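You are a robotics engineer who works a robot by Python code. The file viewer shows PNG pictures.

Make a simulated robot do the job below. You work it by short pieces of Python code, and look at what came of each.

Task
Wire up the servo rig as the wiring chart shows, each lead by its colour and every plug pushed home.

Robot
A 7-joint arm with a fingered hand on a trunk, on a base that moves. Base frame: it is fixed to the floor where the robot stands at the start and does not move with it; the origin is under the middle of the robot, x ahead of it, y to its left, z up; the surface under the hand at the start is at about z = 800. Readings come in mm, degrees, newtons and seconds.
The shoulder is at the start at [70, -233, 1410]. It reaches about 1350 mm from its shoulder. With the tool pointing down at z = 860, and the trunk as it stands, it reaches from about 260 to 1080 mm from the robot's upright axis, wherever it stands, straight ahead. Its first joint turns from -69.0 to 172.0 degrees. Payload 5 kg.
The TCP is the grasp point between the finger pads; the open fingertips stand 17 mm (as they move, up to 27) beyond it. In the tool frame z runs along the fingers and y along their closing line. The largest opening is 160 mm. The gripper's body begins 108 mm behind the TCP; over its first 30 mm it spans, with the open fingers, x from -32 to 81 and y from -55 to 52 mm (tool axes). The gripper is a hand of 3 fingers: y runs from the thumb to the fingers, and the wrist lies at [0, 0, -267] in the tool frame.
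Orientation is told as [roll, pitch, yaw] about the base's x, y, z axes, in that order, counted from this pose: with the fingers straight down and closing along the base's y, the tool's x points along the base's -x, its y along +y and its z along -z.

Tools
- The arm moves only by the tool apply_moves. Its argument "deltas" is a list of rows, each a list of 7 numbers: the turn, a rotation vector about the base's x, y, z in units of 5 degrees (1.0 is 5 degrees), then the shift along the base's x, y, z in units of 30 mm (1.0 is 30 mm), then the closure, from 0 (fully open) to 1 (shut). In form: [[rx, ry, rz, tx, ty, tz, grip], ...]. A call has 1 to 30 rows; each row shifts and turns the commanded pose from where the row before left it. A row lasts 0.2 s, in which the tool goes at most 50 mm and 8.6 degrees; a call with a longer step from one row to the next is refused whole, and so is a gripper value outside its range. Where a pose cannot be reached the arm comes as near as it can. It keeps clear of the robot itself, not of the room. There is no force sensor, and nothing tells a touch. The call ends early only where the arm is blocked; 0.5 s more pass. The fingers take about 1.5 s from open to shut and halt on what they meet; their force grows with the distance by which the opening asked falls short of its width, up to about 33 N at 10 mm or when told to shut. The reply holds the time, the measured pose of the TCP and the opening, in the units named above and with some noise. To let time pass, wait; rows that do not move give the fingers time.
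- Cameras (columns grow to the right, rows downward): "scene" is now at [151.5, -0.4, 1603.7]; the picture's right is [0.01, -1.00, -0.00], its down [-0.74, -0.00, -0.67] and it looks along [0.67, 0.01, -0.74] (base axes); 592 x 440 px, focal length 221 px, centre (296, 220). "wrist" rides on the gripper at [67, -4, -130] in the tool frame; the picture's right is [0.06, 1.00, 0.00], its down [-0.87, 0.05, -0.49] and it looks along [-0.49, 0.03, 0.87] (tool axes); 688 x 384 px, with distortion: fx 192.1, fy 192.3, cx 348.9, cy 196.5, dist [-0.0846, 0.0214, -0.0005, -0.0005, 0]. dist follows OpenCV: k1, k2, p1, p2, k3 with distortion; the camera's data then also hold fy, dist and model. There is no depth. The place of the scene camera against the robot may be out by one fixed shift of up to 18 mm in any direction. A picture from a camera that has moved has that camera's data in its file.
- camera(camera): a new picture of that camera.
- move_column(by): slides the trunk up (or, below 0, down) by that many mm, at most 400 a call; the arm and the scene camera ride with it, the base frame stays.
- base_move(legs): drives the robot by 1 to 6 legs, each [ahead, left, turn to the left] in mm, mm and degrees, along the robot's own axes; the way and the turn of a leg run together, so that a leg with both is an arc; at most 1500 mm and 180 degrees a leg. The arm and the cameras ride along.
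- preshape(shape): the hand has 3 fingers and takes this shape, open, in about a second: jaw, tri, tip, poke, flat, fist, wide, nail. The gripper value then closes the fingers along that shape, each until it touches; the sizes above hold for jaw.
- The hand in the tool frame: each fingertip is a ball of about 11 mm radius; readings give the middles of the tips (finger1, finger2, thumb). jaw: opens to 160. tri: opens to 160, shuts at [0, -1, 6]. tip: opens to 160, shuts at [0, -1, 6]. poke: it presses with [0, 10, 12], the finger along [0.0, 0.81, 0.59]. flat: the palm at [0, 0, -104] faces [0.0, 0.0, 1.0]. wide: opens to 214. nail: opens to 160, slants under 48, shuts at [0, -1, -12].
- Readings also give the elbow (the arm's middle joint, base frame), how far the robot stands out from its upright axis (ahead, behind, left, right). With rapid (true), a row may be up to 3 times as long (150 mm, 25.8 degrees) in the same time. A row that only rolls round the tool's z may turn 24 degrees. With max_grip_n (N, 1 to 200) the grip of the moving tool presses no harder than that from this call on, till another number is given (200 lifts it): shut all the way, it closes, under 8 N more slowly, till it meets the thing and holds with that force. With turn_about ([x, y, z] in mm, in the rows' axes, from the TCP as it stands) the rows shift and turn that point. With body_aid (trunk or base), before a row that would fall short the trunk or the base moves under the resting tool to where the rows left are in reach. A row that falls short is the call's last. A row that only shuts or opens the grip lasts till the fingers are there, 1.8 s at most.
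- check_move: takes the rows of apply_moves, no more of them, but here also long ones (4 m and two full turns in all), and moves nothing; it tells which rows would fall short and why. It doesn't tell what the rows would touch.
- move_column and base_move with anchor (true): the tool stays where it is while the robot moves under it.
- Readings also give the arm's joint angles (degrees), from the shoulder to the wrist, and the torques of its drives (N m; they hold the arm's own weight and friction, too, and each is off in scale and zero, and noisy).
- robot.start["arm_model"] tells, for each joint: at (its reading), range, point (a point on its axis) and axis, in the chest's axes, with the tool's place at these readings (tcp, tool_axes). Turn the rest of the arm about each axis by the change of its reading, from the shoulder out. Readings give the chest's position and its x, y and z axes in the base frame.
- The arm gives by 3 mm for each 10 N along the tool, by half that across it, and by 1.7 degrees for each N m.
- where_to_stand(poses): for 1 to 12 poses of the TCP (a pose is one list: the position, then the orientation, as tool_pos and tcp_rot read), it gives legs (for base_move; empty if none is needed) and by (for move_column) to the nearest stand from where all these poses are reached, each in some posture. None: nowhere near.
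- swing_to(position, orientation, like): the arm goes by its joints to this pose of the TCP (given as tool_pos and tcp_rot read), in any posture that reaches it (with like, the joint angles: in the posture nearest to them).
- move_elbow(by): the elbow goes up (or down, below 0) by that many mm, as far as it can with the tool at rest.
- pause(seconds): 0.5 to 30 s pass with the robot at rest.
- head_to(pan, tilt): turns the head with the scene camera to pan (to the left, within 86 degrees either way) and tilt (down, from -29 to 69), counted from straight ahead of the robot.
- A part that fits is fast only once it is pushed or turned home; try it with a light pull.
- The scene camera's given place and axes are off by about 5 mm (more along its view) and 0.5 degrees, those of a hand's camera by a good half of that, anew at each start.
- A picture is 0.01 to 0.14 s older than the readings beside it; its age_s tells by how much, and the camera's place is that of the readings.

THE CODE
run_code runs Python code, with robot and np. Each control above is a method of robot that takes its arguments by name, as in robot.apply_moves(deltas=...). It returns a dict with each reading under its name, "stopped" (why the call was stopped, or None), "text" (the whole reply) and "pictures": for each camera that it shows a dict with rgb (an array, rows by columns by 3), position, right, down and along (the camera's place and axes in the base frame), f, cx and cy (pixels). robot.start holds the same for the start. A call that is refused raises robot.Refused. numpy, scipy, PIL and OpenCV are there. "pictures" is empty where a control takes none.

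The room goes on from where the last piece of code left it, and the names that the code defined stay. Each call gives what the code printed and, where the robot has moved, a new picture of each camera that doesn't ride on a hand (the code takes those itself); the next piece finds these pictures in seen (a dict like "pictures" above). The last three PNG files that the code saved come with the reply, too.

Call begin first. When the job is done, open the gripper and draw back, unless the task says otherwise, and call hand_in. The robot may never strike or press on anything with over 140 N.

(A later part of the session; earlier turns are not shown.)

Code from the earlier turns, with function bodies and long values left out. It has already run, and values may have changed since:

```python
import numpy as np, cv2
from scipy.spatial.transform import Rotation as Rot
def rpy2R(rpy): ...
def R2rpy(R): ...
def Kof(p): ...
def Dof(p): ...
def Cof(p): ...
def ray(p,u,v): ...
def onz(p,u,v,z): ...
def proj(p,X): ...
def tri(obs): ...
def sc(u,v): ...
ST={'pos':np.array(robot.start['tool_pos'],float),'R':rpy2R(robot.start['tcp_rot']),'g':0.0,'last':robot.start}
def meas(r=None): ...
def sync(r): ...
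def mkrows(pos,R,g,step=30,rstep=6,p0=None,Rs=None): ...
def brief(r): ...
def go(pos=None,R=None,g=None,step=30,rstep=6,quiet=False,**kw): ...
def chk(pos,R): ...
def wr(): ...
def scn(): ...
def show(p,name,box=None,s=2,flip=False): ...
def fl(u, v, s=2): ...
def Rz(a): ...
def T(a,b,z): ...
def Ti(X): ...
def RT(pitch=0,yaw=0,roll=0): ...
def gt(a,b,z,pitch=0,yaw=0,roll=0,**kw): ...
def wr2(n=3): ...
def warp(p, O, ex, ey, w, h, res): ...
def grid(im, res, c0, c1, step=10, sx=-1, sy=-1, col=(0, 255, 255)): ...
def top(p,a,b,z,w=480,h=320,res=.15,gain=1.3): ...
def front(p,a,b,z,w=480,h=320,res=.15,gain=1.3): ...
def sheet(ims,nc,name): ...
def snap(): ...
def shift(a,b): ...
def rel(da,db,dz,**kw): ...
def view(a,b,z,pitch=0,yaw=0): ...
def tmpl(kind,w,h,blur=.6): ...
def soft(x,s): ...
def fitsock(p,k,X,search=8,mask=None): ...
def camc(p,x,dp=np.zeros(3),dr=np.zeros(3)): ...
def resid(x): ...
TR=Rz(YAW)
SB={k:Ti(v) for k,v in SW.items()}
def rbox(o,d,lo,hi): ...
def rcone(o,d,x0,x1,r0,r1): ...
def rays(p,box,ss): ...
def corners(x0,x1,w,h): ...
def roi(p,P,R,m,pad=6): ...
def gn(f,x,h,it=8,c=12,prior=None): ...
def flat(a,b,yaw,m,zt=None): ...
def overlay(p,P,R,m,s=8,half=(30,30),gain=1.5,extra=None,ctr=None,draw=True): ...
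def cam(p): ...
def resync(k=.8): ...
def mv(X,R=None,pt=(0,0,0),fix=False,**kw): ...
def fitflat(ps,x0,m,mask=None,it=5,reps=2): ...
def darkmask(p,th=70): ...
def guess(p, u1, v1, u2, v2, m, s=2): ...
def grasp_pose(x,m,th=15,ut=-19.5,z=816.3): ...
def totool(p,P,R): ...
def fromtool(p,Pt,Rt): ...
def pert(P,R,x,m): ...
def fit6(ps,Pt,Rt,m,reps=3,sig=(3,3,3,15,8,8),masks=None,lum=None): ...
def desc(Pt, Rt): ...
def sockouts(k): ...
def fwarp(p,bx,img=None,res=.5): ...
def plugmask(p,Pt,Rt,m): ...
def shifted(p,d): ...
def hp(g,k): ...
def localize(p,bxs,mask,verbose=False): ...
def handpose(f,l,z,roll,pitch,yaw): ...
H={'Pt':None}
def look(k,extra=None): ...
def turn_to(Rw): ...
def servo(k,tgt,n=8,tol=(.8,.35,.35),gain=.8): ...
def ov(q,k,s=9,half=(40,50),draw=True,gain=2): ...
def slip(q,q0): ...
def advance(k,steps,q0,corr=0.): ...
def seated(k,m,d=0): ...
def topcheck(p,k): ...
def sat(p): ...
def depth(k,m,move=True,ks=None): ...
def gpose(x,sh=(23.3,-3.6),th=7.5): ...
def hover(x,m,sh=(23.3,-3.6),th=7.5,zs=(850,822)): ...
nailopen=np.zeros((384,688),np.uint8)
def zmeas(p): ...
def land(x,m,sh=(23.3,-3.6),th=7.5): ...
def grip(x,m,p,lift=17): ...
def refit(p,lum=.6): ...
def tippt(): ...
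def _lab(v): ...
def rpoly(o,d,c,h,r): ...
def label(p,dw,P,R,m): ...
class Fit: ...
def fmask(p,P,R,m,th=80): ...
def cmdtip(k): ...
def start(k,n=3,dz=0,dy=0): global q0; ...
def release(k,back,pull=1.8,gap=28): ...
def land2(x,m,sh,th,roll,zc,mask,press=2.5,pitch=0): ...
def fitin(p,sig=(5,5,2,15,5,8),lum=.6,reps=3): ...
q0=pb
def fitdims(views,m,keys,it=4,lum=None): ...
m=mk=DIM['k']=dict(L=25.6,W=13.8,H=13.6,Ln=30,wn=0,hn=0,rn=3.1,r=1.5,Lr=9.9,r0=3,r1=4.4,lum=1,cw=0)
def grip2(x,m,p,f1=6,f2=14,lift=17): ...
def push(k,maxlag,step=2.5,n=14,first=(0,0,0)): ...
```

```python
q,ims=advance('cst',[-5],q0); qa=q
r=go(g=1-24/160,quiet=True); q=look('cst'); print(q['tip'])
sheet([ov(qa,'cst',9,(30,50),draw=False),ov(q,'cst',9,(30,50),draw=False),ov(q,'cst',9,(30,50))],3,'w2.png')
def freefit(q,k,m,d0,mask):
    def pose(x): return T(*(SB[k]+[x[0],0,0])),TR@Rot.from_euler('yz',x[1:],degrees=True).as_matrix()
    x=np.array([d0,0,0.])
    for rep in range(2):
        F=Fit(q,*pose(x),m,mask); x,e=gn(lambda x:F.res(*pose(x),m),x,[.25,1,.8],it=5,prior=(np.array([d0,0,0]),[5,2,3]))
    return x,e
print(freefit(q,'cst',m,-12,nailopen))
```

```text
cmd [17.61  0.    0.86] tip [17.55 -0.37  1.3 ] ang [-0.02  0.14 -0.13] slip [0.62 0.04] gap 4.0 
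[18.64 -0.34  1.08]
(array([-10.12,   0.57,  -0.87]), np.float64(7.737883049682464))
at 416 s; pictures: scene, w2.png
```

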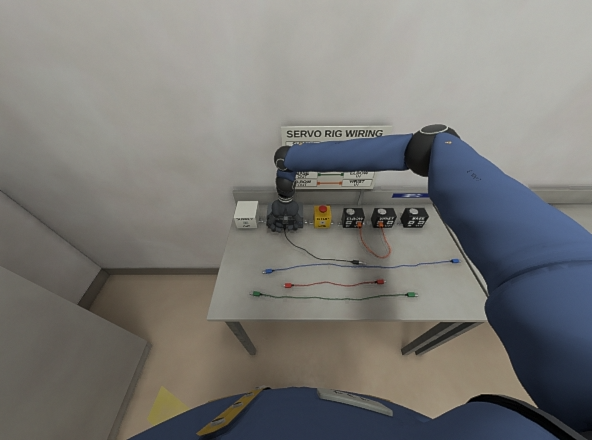

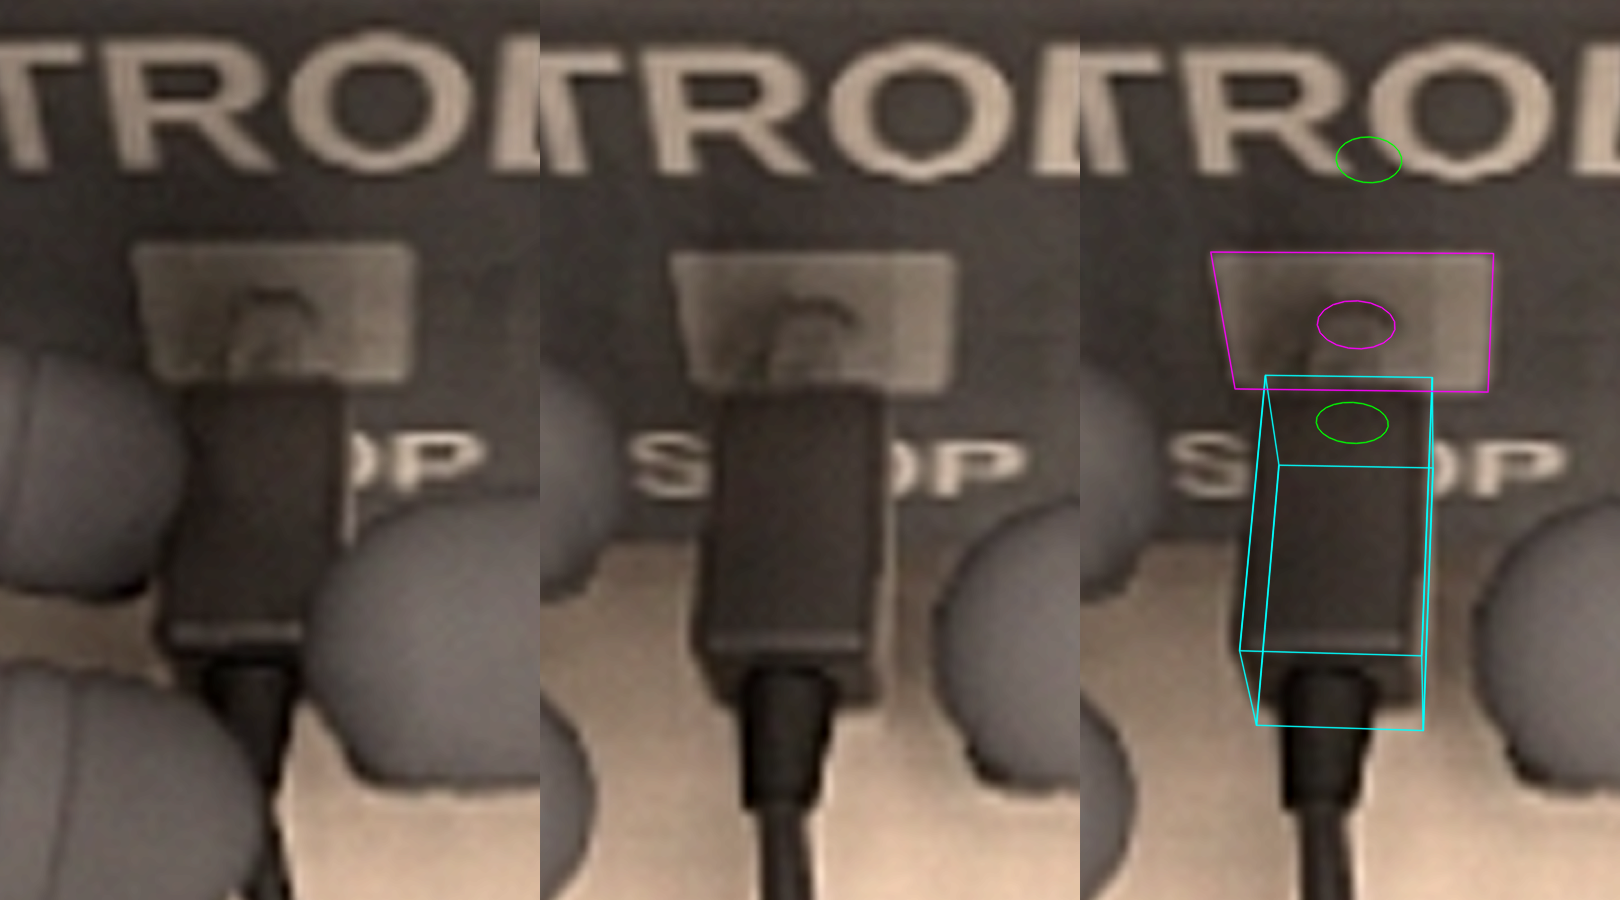

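```python
def regrip(k,gapmm,hp=(24.8,-4.6,10.5,0,0,-10),f=10):
    global q0
    H['Pt'],H['Rt']=handpose(*hp); Ln=H['m']['Ln']
    mv(SB[k]+[Ln-gapmm,0,0]+ST['off'],TR@H['Rt'].T,tippt(),step=3,rstep=2)
    q=servo(k,[Ln-gapmm,0,0],tol=(.8,.5,.5)); ST['off']=cmdtip(k)-q['tip']; i0=ov(q,k,6,(38,45))
    go(g=1,max_grip_n=f,quiet=True); r=robot.pause(seconds=1); ST['last']=r; q0=look(k); print(r['finger_gap'],r['fingertips'],q0['tip'],ST['off'])
    sheet([i0,ov(q0,k,6,(38,45),draw=False)],2,'w3.png')
go(g=1-28/160,quiet=True)
regrip('cst',10.8)
q,lag=push('cst',5.5,step=2,n=8)
```

```text
pt [997.56  89.24 841.05] rot [-0.3  -0.1   9.84] gap 27.2 q [84.2, 11.0, -109.0, 80.8, -69.6, -3.0, 60.8] 
servo 5 tip [19.18  0.21 -0.22] ang [-0.23 -0.13 -0.21] gap 27.2
6.7 [[14.8, 11.3, -12.0], [-14.6, 13.4, -12.1], [0.5, -17.1, -12.0]] [19.02  0.26 -0.23] [-0.35  0.68  0.49]
cmd [20.83  0.89  0.27] tip [19.39  0.44  0.49] ang [-0.26 -0.23 -0.19] slip [-0.32  0.41] gap 5.2 
cmd [22.83  0.89  0.27] tip [19.95  0.29  0.16] ang [-0.4  -0.16 -0.03] slip [-0.53  0.83] gap 5.2 
cmd [24.83  0.89  0.27] tip [21.86  0.55 -0.22] ang [-0.34 -0.26 -0.19] slip [-0.5  0.7] gap 5.2 
cmd [26.83  0.89  0.27] tip [23.97  0.67 -0.66] ang [-0.46 -0.15 -0.17] slip [-0.49  0.77] gap 5.3 
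cmd [28.83  0.89  0.27] tip [26.85  0.85  0.07] ang [-0.37 -0.22 -0.15] slip [-0.49  0.81] gap 5.3 
cmd [30.83  0.89  0.27] tip [28.43  0.89 -0.31] ang [-0.4  -0.22 -0.29] slip [-0.47  0.78] gap 5.3 
cmd [32.83  0.89  0.27] tip [29.87  0.54  0.23] ang [-0.32 -0.23 -0.16] slip [-0.51  0.92] gap 5.3 
cmd [34.83  0.89  0.27] tip [30.75  0.79  0.12] ang [-0.4  -0.23 -0.13] slip [-0.52  1.78] gap 5.3 
lag 4.425224123606199 [90.68, 4.69, 16.55, -8.71, 2.84, -4.54, -0.31]
at 428 s; pictures: scene, w3.png, w2.png
```

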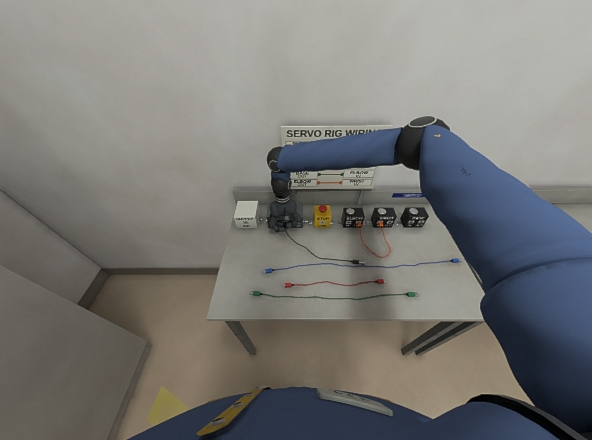

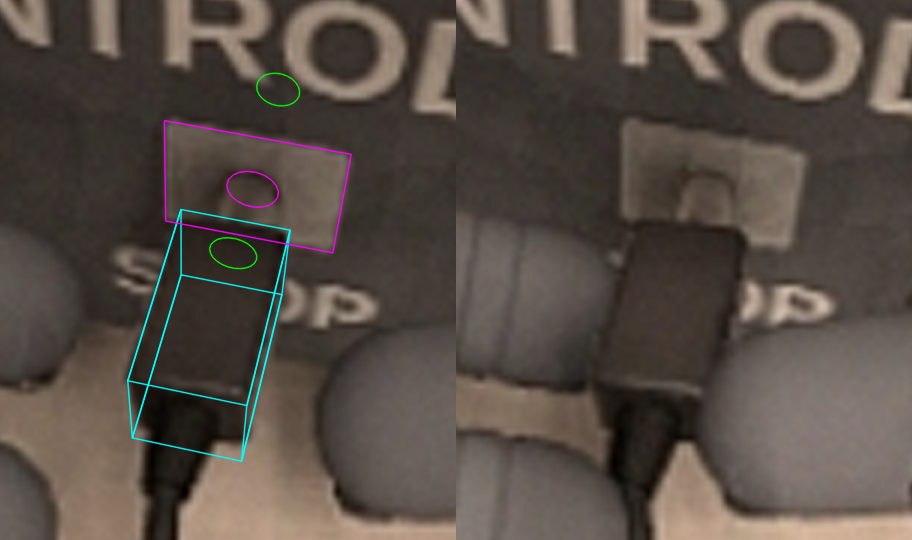

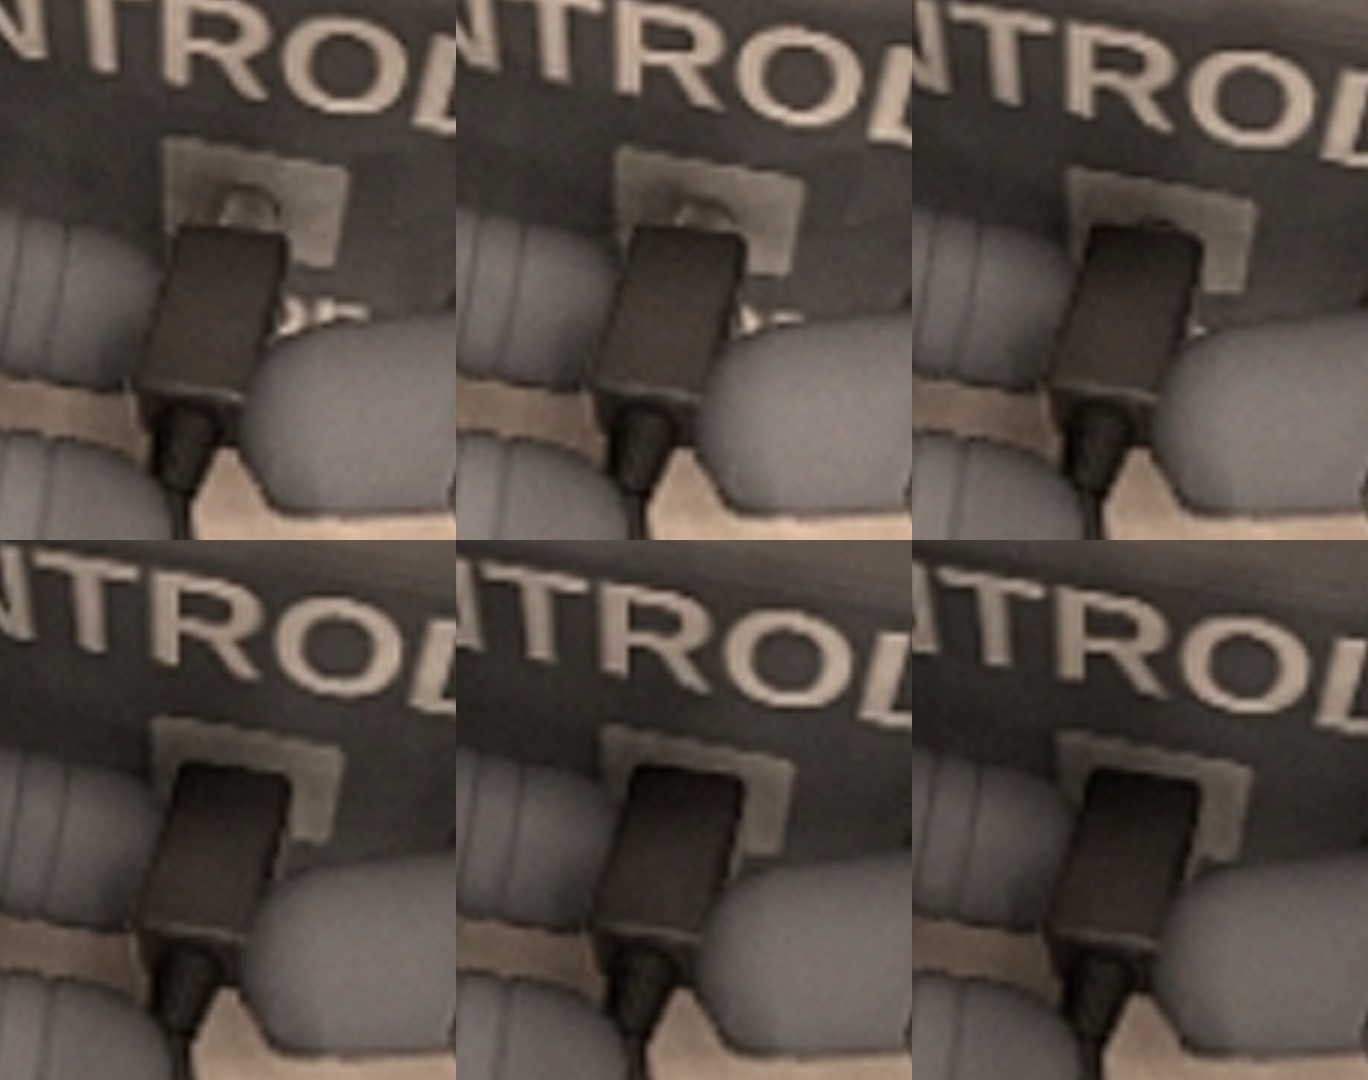

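```python
q,ims=advance('cst',[1.5],q0)
lag=(cmdtip('cst')-ST['off']-q['tip'])[0]
ims+=release('cst',lag+.5,1.5)
q,i1,i2=depth('cst',m); sheet([i2,i1],3,'w2.png'); sheet(ims,4,'w3.png')
mv([820,-100,900],RT(0,-40)); mv([790,-190,875],RT(0,-85),fix=True); p=cam(snap()); show(p,'w.png',flip=True)
```

```text
cmd [36.33  0.89  0.27] tip [31.61  0.78  0.28] ang [-0.36 -0.29 -0.22] slip [-0.68  2.85] gap 5.4 
cmd [30.75  0.89  0.27] tip [31.15  0.66  0.42] ang [-0.35 -0.26 -0.33] slip [-0.57  2.39] gap 5.4 
cmd [29.25  0.89  0.27] tip [31.01  0.59  0.54] ang [-0.34 -0.17 -0.3 ] slip [-0.61  2.2 ] gap 5.5 
cmd [30.75  0.89  0.27] tip [31.22  0.71  0.24] ang [-0.35 -0.04 -0.23] slip [-0.6   2.36] gap 5.5 
pt [975.03  86.12 904.3 ] rot [-0.1   0.3  -0.36] gap 28.7 q [90.6, 10.7, -109.1, 79.8, -71.7, 3.8, 70.3] 
cst shoulder [-0.04  0.72  0.56] 7.313498583683867
pt [ 820.21 -100.82  898.3 ] rot [  0.     0.   -40.16] gap 28.7 q [88.3, 33.9, -109.2, 110.2, -71.7, -8.5, 115.8] 
pt [ 790.   -189.55  875.9 ] rot [ -0.3   -0.2  -84.56] gap 28.7 q [85.7, 43.8, -107.8, 114.5, -72.7, -11.4, 154.5]
at 440 s; pictures: scene, w2.png, w3.png, w.png
```

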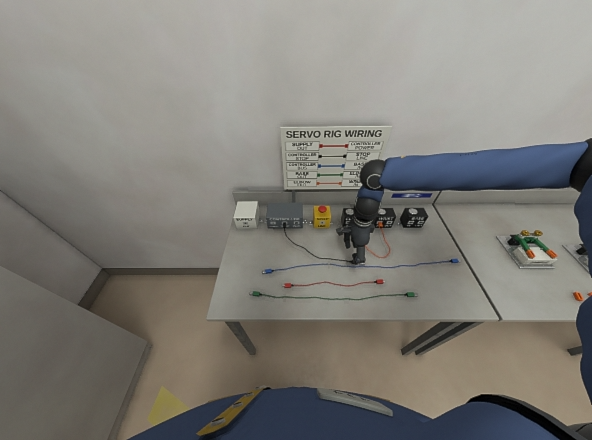

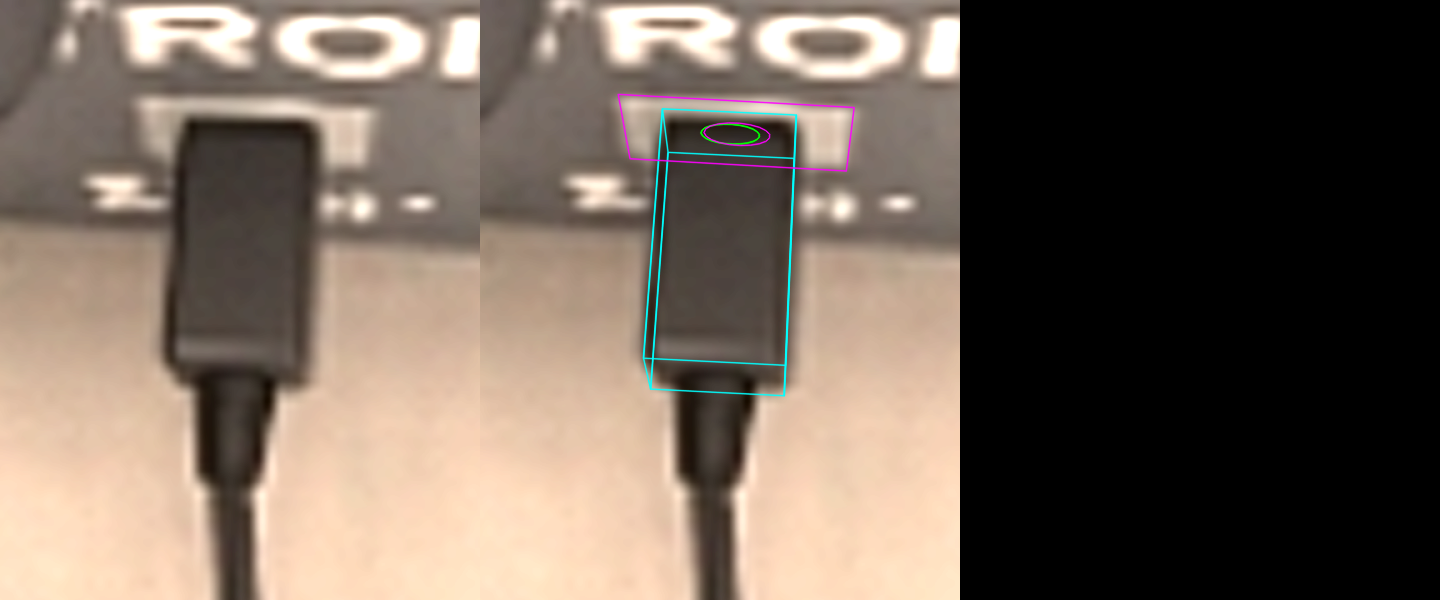

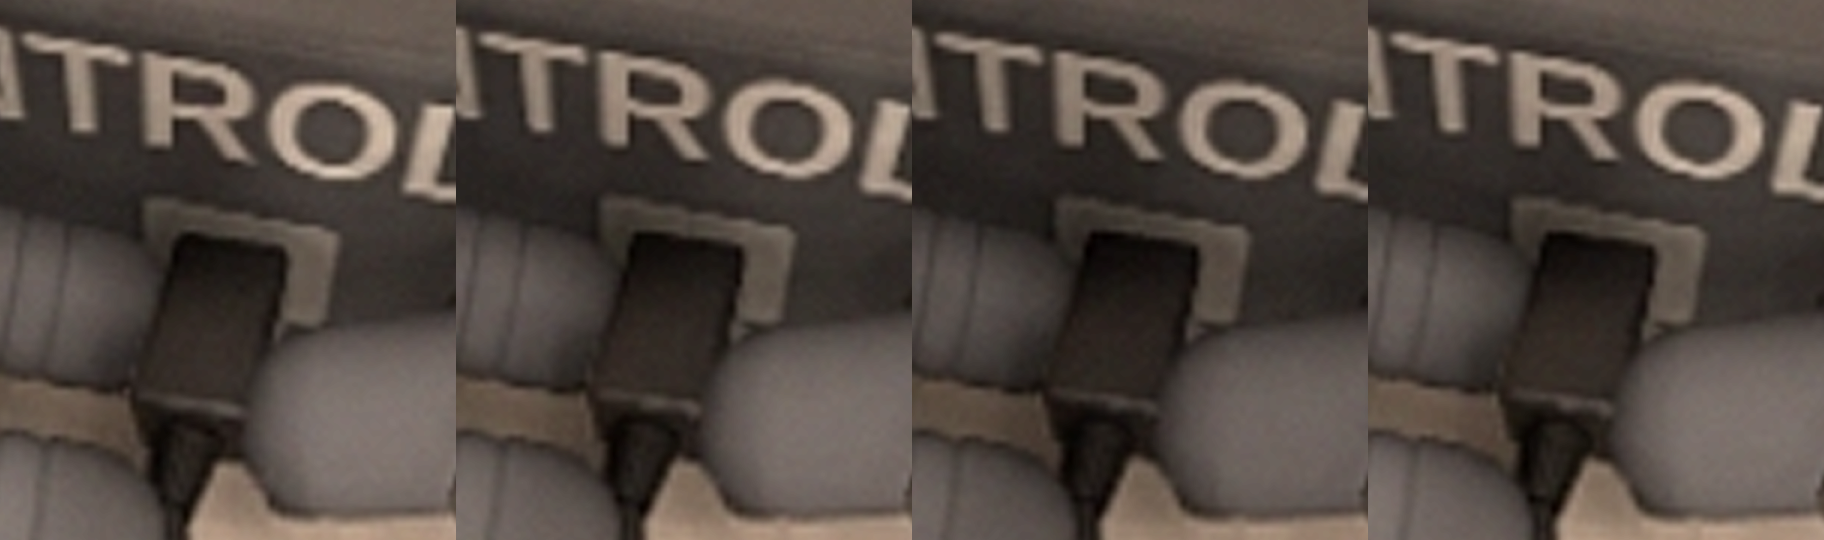

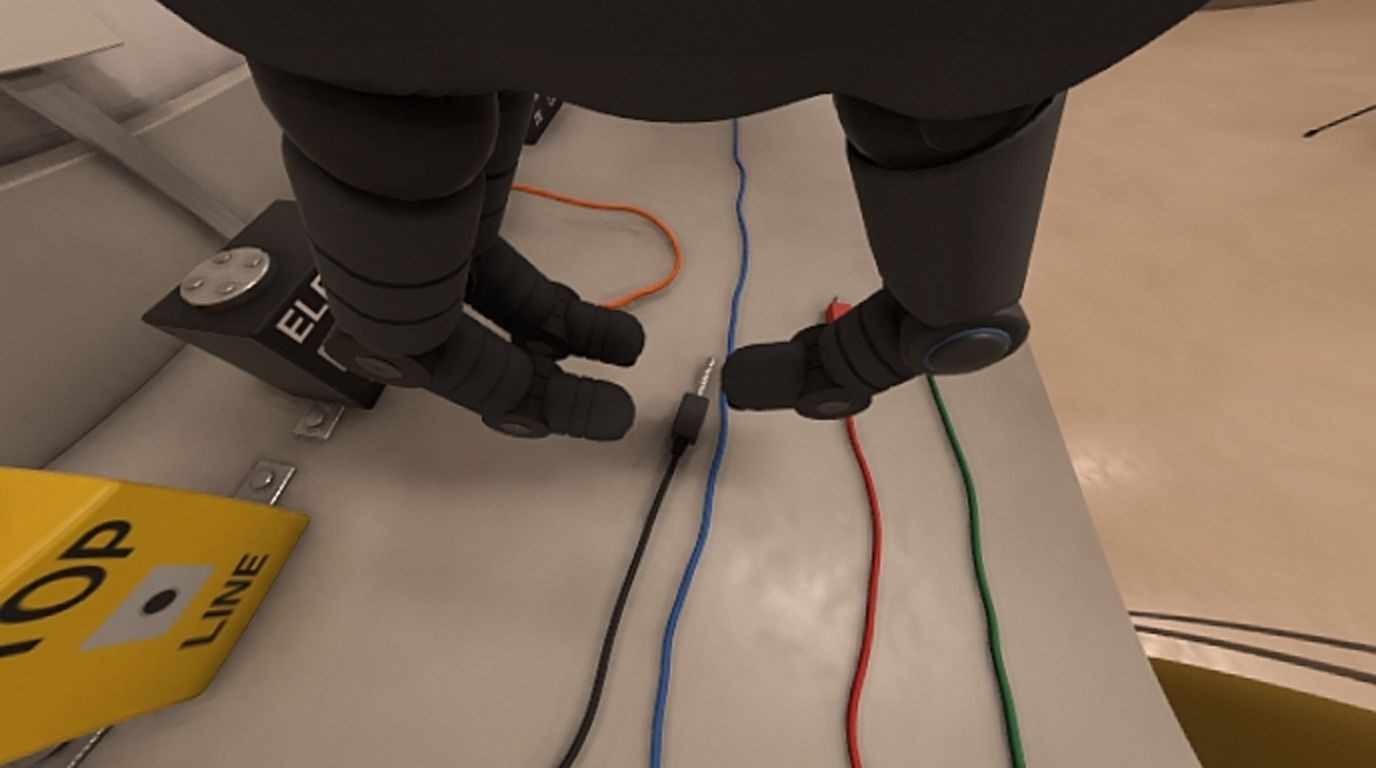

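```python
x,e=fitflat([p],guess(p,691,418,677,458,m),m,nailopen,reps=3); print(x,e)
ims=[overlay(p,*flat(*x,m),m,5,(66,50),1.5)]
G,y=gpose(x,(7,-2),10); print(G,y)
mv([G[0],G[1],825],RT(0,y),fix=True,step=15)
mv([G[0],G[1],806],step=5); p=cam(snap()); rel(0,0,804.5-zmeas(p),quiet=True); p=cam(snap()); ims.append(overlay(p,*flat(*x,m),m,5,(66,50),1.5))
for i in range(2):
    rel(16,4,0,quiet=True,step=3); p=cam(snap()); ims.append(overlay(p,*flat(*(x+[16*i+10,4*i+4,0]),m),m,5,(66,50),1.5,draw=False))
sheet(ims,2,'w2.png')
```

```text
[ 783.58 -220.08 -101.72] 12.597290505149838
[ 785.78 -213.15] -91.71825491939411
pt [ 785.74 -214.08  824.  ] rot [  0.1    0.   -91.56] gap 28.7 q [81.2, 45.8, -108.2, 112.1, -69.4, -15.2, 156.5] 
pt [ 784.13 -213.41  806.4 ] rot [  0.1    0.   -91.56] gap 28.7 q [79.6, 45.5, -108.5, 110.9, -68.3, -16.3, 155.6]
at 447 s; pictures: scene, w2.png
```

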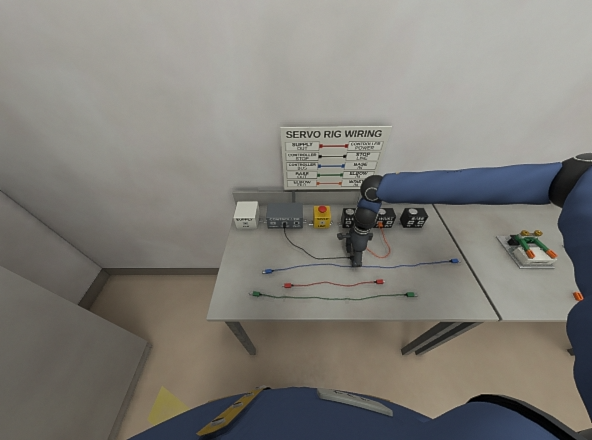

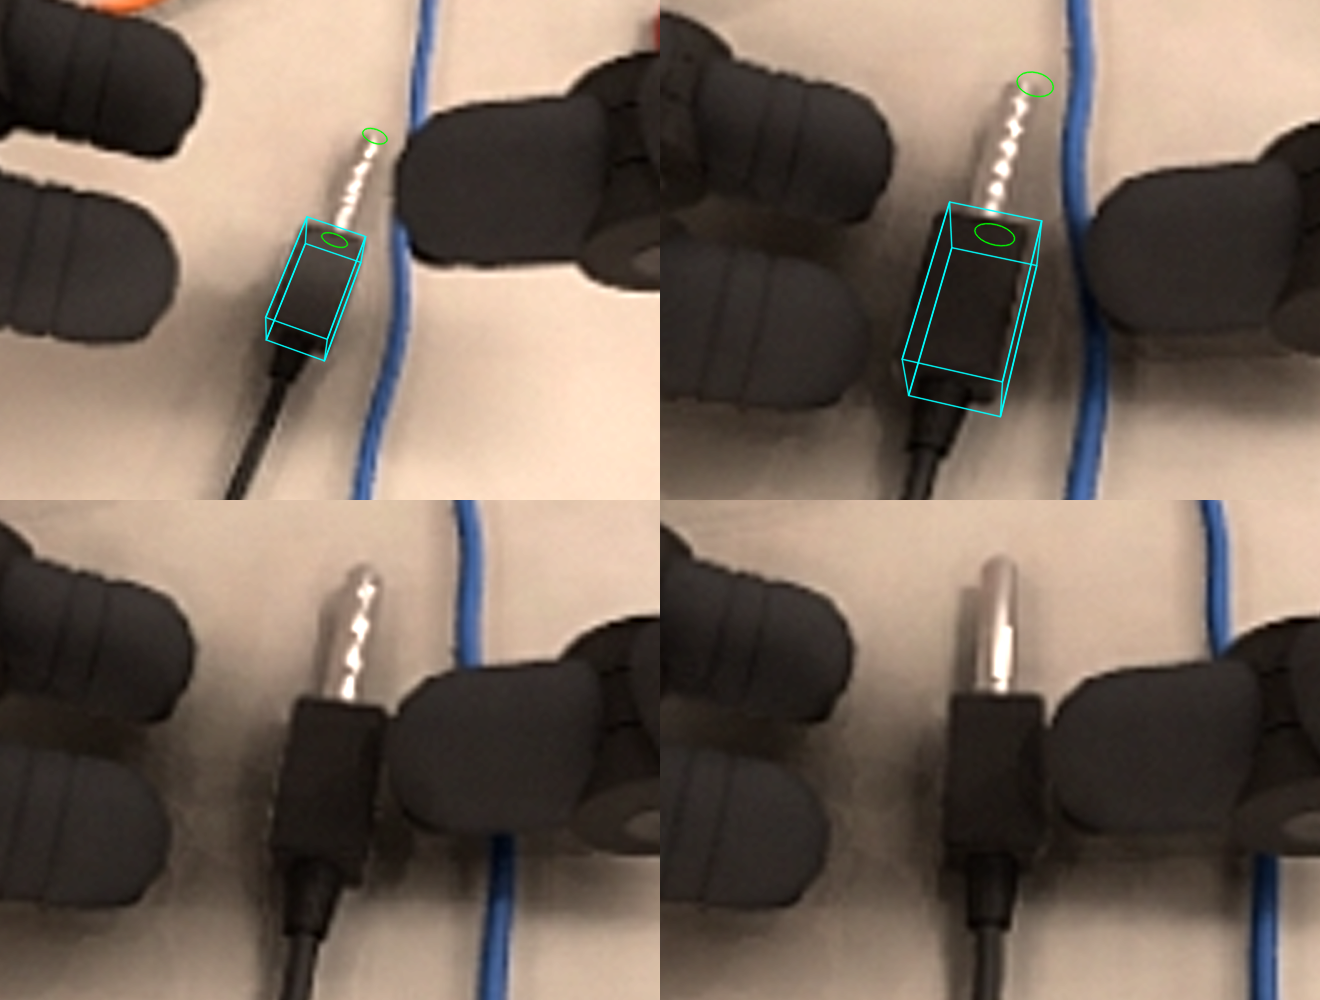

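```python
rel(8,3,0,quiet=True,step=3); rel(-6,0,0,quiet=True,step=3); rel(0,8,25,quiet=True,step=8)
p=cam(snap()); x,e=fitflat([p],[818,-214,-88],m,nailopen,reps=3); print(x,e)
ims=[overlay(p,*flat(*x,m),m,7,(33,50),2)]
assert e<25
x,p=land2(x,m,(22.8,-3.3),6,0,799.3,nailopen)
ims+=[overlay(p,*flat(*x,m),m,7,(33,50),2)]; sheet(ims,3,'w2.png')
```

```text
[ 817.81 -216.15  -88.56] 14.998644071942826
pt [ 817.09 -194.93  819.5 ] rot [ -0.1    0.   -82.76] gap 28.7 q [80.9, 42.6, -107.3, 107.6, -69.5, -13.6, 146.7] 
pt [ 816.31 -192.27  803.3 ] rot [ -0.1   -0.1  -82.76] gap 28.7 q [79.5, 42.1, -107.5, 106.6, -68.5, -14.6, 146.1] 
 err [ 0.9  -0.12] 803.4281890695765 [23.03 -2.38  3.48 -0.05 -0.08 -5.89]
 err [0.57 0.06] 803.1131474809671 [22.81 -2.67  3.82 -0.04 -0.1  -5.87]
 down 797.8023531111696 [21.77 -4.1   9.91 -0.06 -0.04 -6.75] [[15.3, 25.4, -11.5], [-14.9, 24.3, -10.9], [0.1, -25.8, -13.0]]
at 453 s; pictures: scene, w2.png
```

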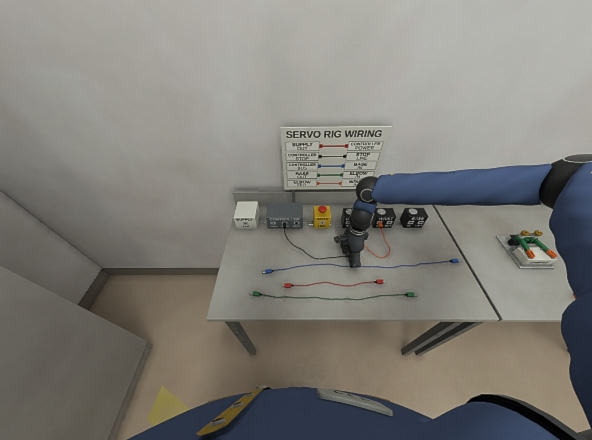

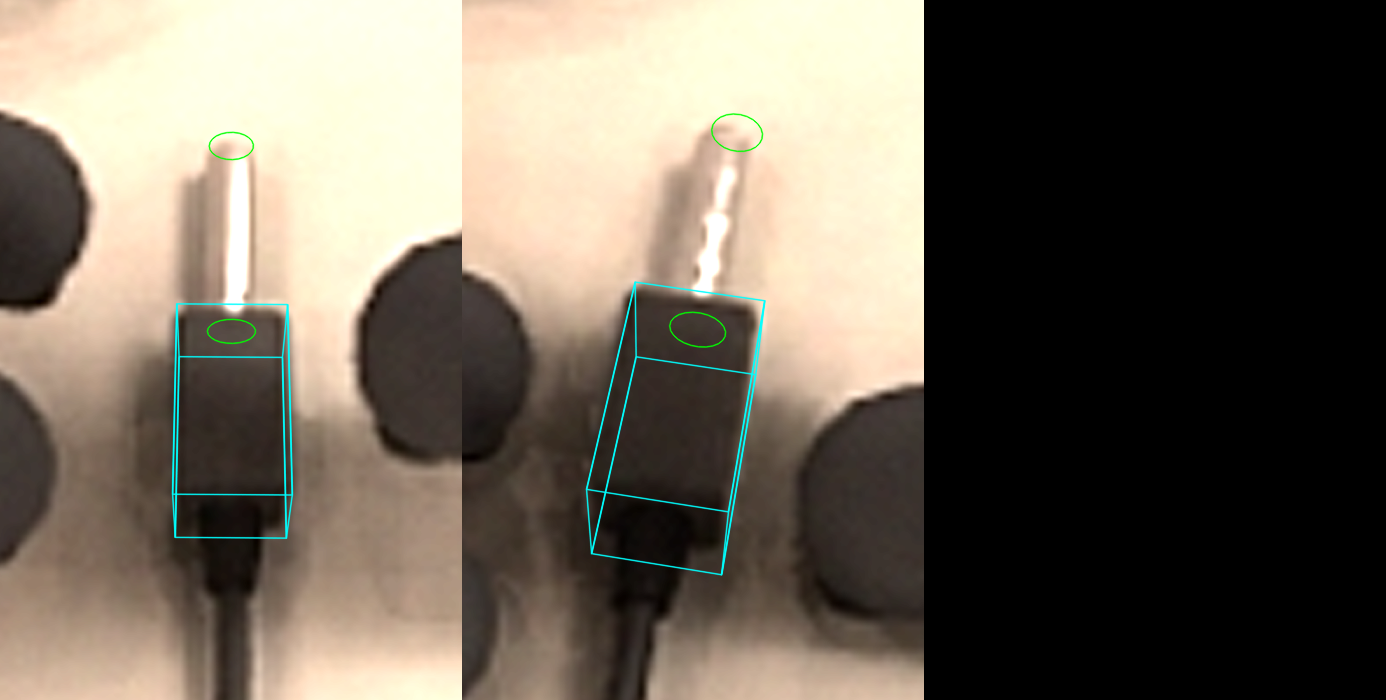

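```python
pa,pb=grip2(x,m,p)
ims=[overlay(pp,*fromtool(pp,H['Pt'],H['Rt']),m,7,(33,50),2,draw=False) for pp in(pa,pb)]
H['Pt'],H['Rt']=handpose(22.3,-3.2,9.0,-2,-1.5,-2)
mv([830,-175,845],RT(0,-65),step=12,rstep=4)
mv([865,-120,845],RT(0,-25),step=12,rstep=4)
mv(SB['stop']+[-18,0,0],TR@H['Rt'].T,tippt(),step=10,rstep=4,fix=True)
q=look('stop'); print(q['tip']); show(q,'w.png',flip=True)
sheet(ims,2,'w3.png')
sheet([ov(q,'stop',9,(36,56),draw=d,gain=1.6) for d in(0,1)],2,'w2.png')
```

```text
shut 797.581616925276 7.5 [[15.3, 6.9, -12.2], [-14.4, 16.2, -12.0], [0.4, -18.3, -14.4]]
 lifted 5.4 [[14.4, 8.2, -11.0], [-15.0, 14.8, -11.2], [0.1, -18.4, -13.9]]
 guess [21.77 -4.1   9.02 -0.06 -0.04 -6.75]
pt [ 830.49 -175.91  844.1 ] rot [ -0.1    0.1  -64.86] gap 5.4 q [82.8, 40.8, -106.7, 107.4, -71.2, -11.7, 130.6] 
pt [ 866.41 -120.83  846.3 ] rot [  0.2   -0.4  -24.76] gap 5.4 q [84.3, 34.1, -108.2, 102.2, -69.9, -9.7, 92.5] 
pt [959.8  -84.31 840.7 ] rot [2.5  1.3  2.04] gap 5.4 q [84.5, 29.1, -109.4, 93.8, -66.9, -4.2, 62.5] 
[-18.27   0.4   -0.54]
at 465 s; pictures: scene, w.png, w3.png, w2.png
```

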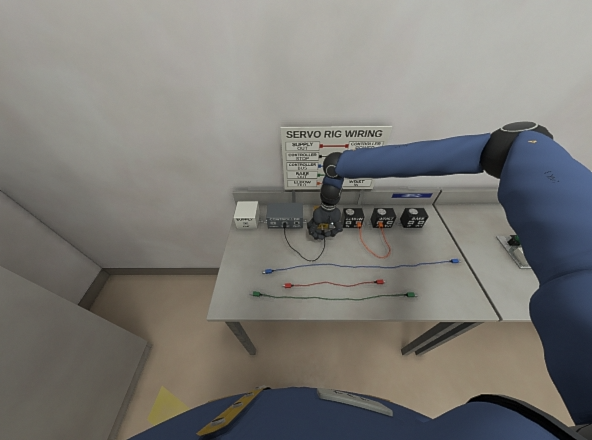

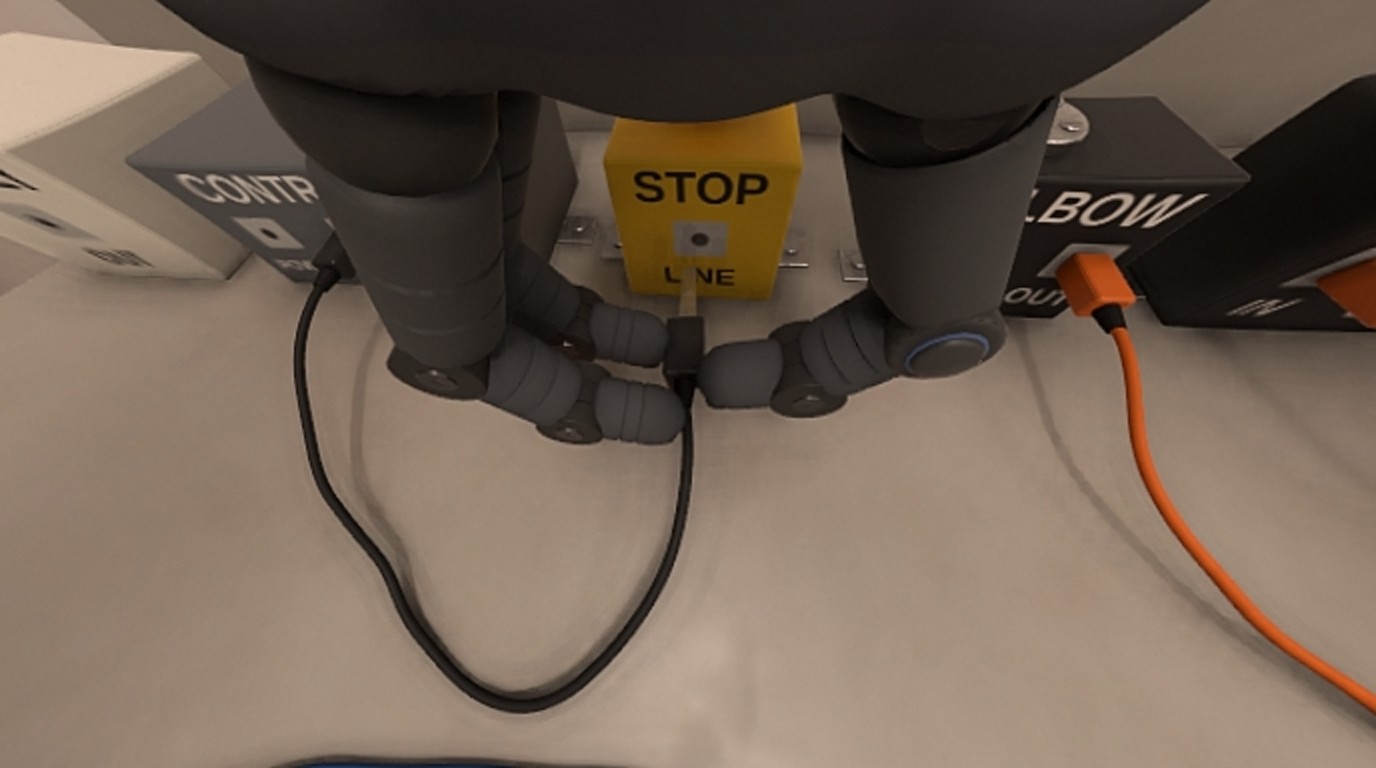

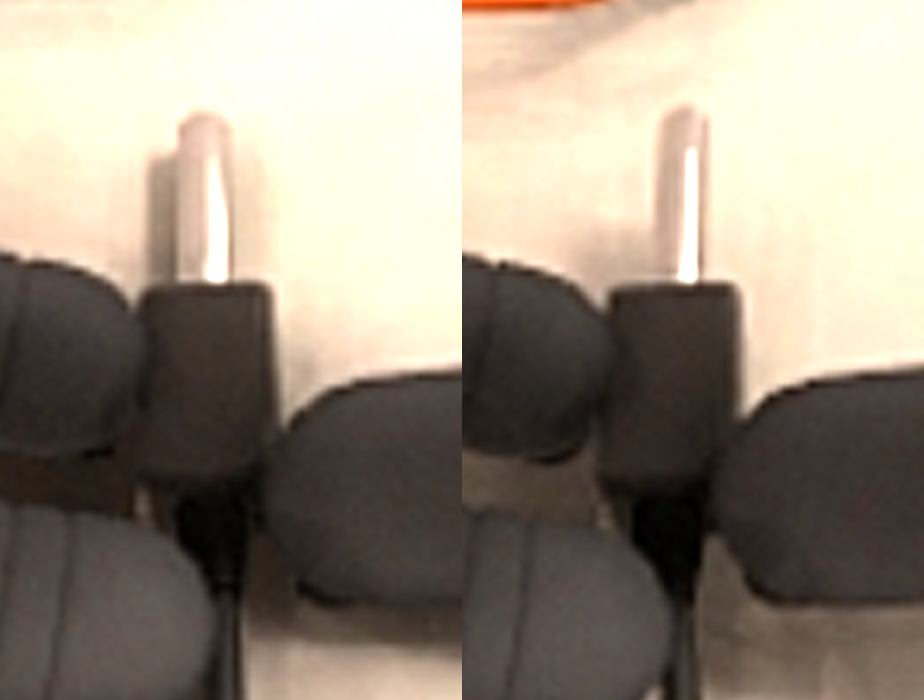

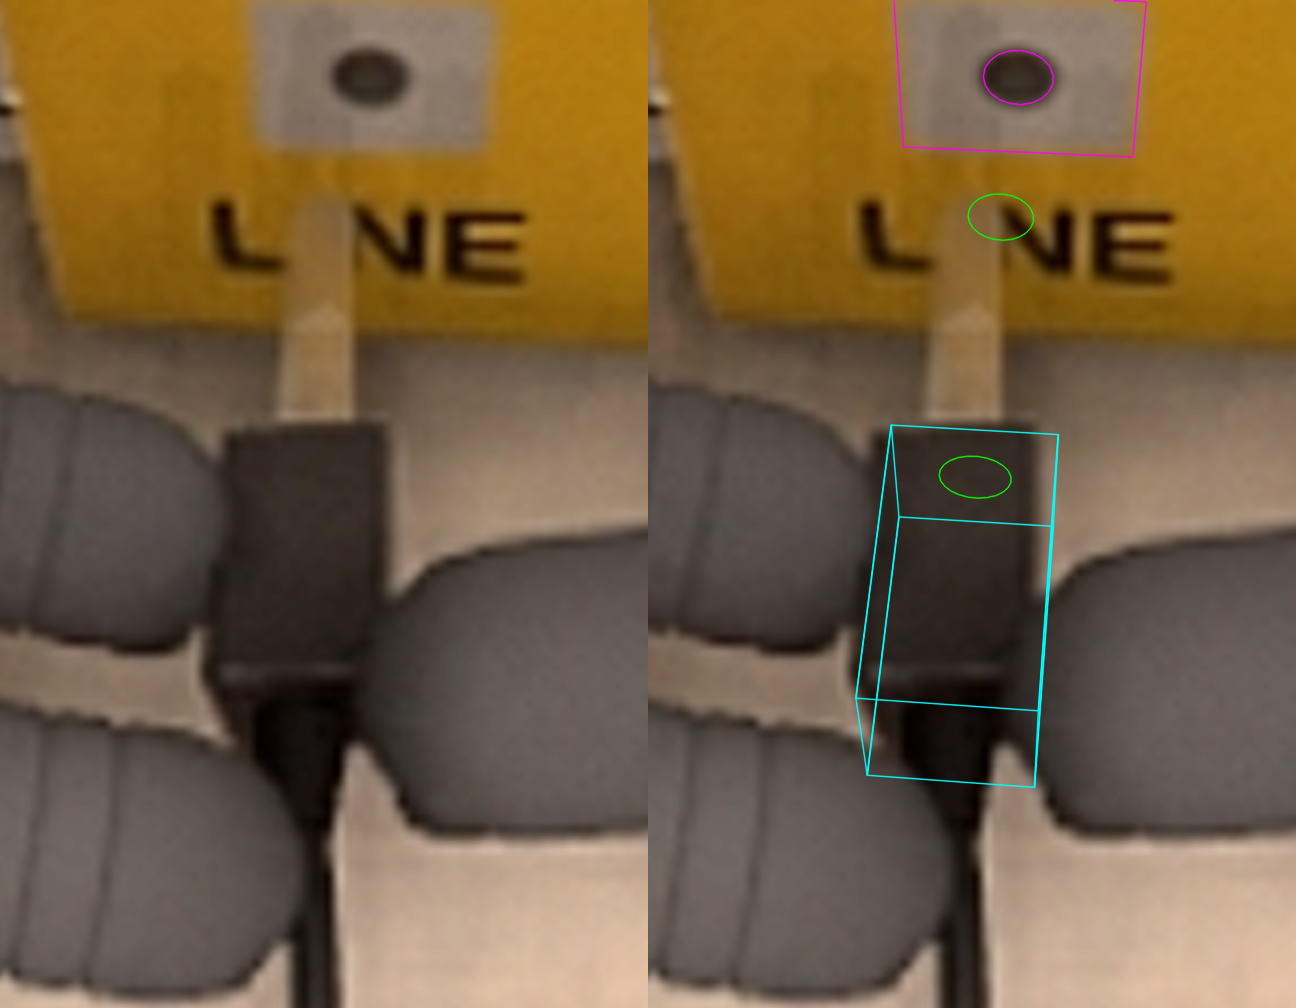

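```python
H['Pt'],H['Rt']=handpose(23.9,-2.0,8.3,-6,-3.2,1.4)
turn_to(TR@H['Rt'].T)
q=start('stop',4)
```

```text
servo 7 tip [-2.73 -0.22  0.33] ang [0.04 0.03 0.07] gap 5.4
off [-0.07  0.4   0.29]
cmd [-0.79  0.18  0.62] tip [-0.61  0.07 -0.24] ang [ 0.12 -0.04  0.28] slip [-0.07  0.01] gap 5.4 
cmd [1.21 0.18 0.62] tip [1.51 0.32 0.1 ] ang [0.05 0.05 0.28] slip [-0.12 -0.07] gap 5.4 
cmd [3.21 0.18 0.62] tip [2.54 0.47 0.66] ang [0.1  0.05 0.12] slip [-0.12 -0.14] gap 5.4 
cmd [5.21 0.18 0.62] tip [5.33 0.8  0.24] ang [ 0.08 -0.03  0.14] slip [-0.15 -0.21] gap 5.4
at 472 s; pictures: scene, w2.png
```

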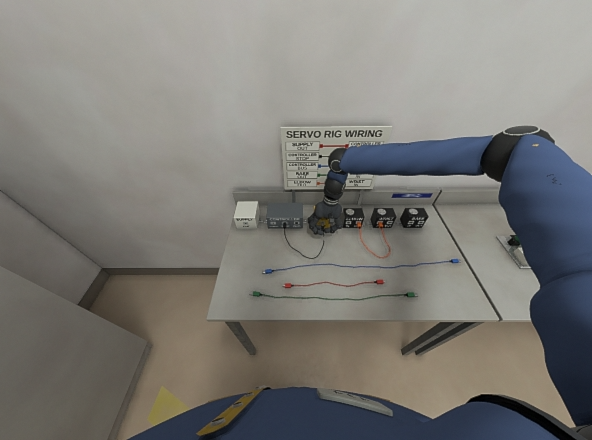

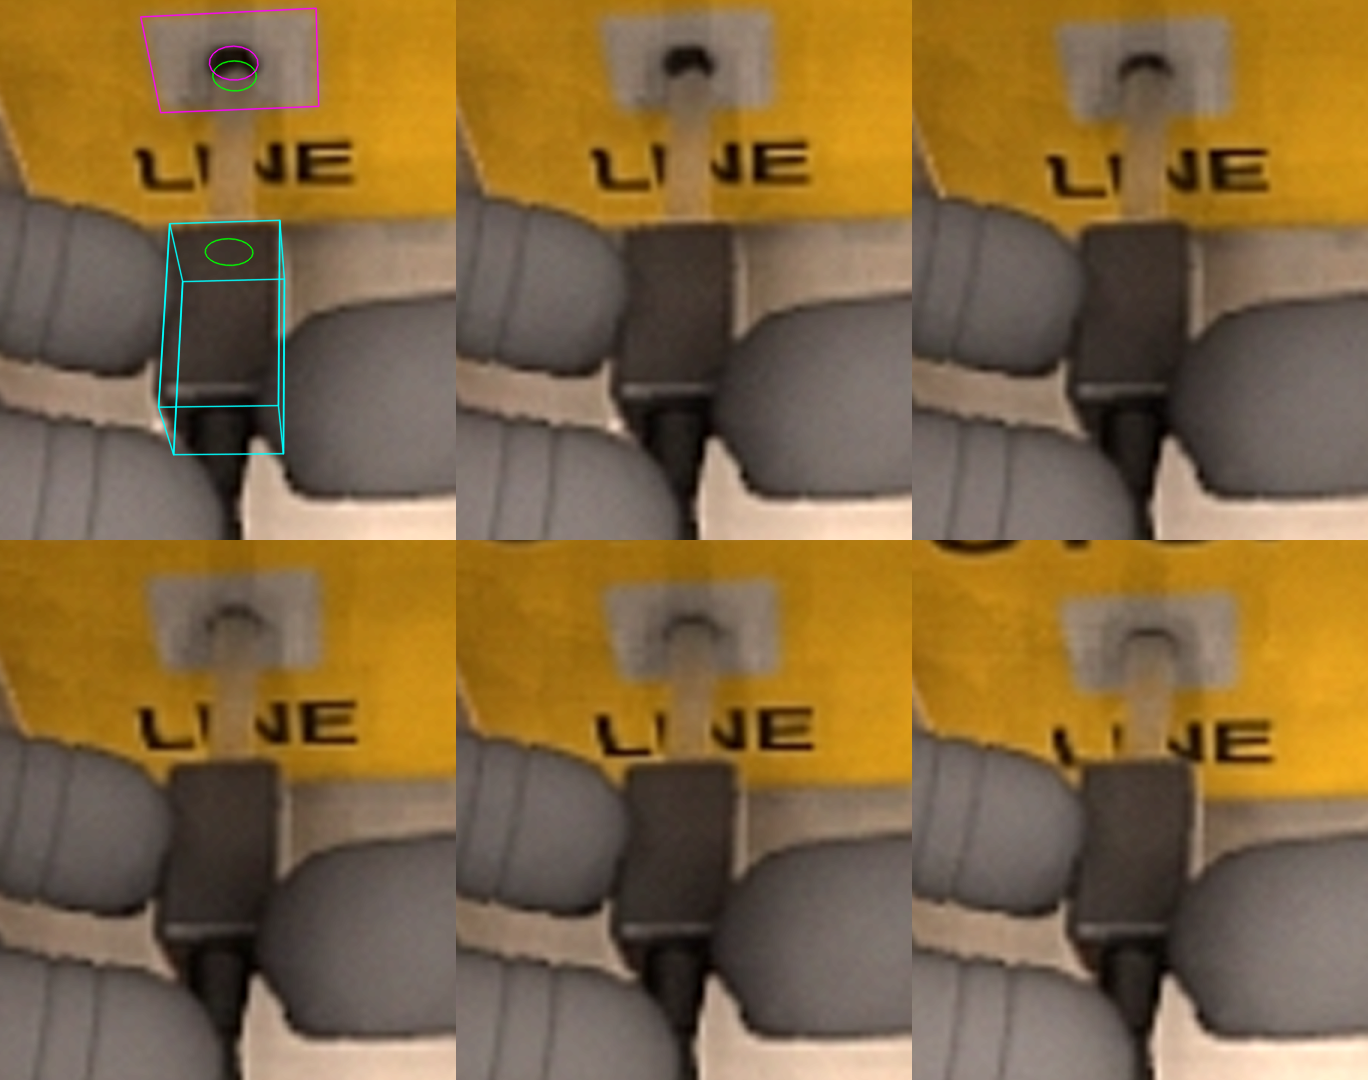

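```python
q,lag=push('stop',5,step=2,n=9,first=(0,.3,0))
```

```text
cmd [7.21 0.48 0.62] tip [7.85 0.93 0.69] ang [0.03 0.01 0.23] slip [-0.14 -0.14] gap 5.4 
cmd [9.21 0.48 0.62] tip [ 9.58  1.14 -0.23] ang [ 0.12 -0.    0.11] slip [-0.15  0.09] gap 5.3 
cmd [11.21  0.48  0.62] tip [10.05  1.06  0.18] ang [ 0.03 -0.05  0.13] slip [-0.27  0.28] gap 5.1 
cmd [13.21  0.48  0.62] tip [11.99  0.91 -0.56] ang [0.06 0.07 0.1 ] slip [-0.2   0.25] gap 5.1 
cmd [15.21  0.48  0.62] tip [14.27  0.8   0.07] ang [0.12 0.06 0.13] slip [-0.24  0.24] gap 5.1 
cmd [17.21  0.48  0.62] tip [15.79  0.51 -0.5 ] ang [0.04 0.07 0.15] slip [-0.19  0.36] gap 4.6 
cmd [19.21  0.48  0.62] tip [17.06  0.48 -0.23] ang [0.09 0.01 0.15] slip [-0.04  0.58] gap 5.0 
cmd [21.21  0.48  0.62] tip [18.1   0.7   0.11] ang [0.09 0.06 0.1 ] slip [0.12 0.66] gap 4.8 
cmd [23.21  0.48  0.62] tip [18.52  0.64  0.42] ang [ 0.04 -0.03  0.08] slip [0.15 0.76] gap 4.8 
lag 4.755794954612838 [85.14, 2.6, 18.91, -8.07, 3.2, -2.94, -0.56]
at 478 s; pictures: scene, w2.png
```

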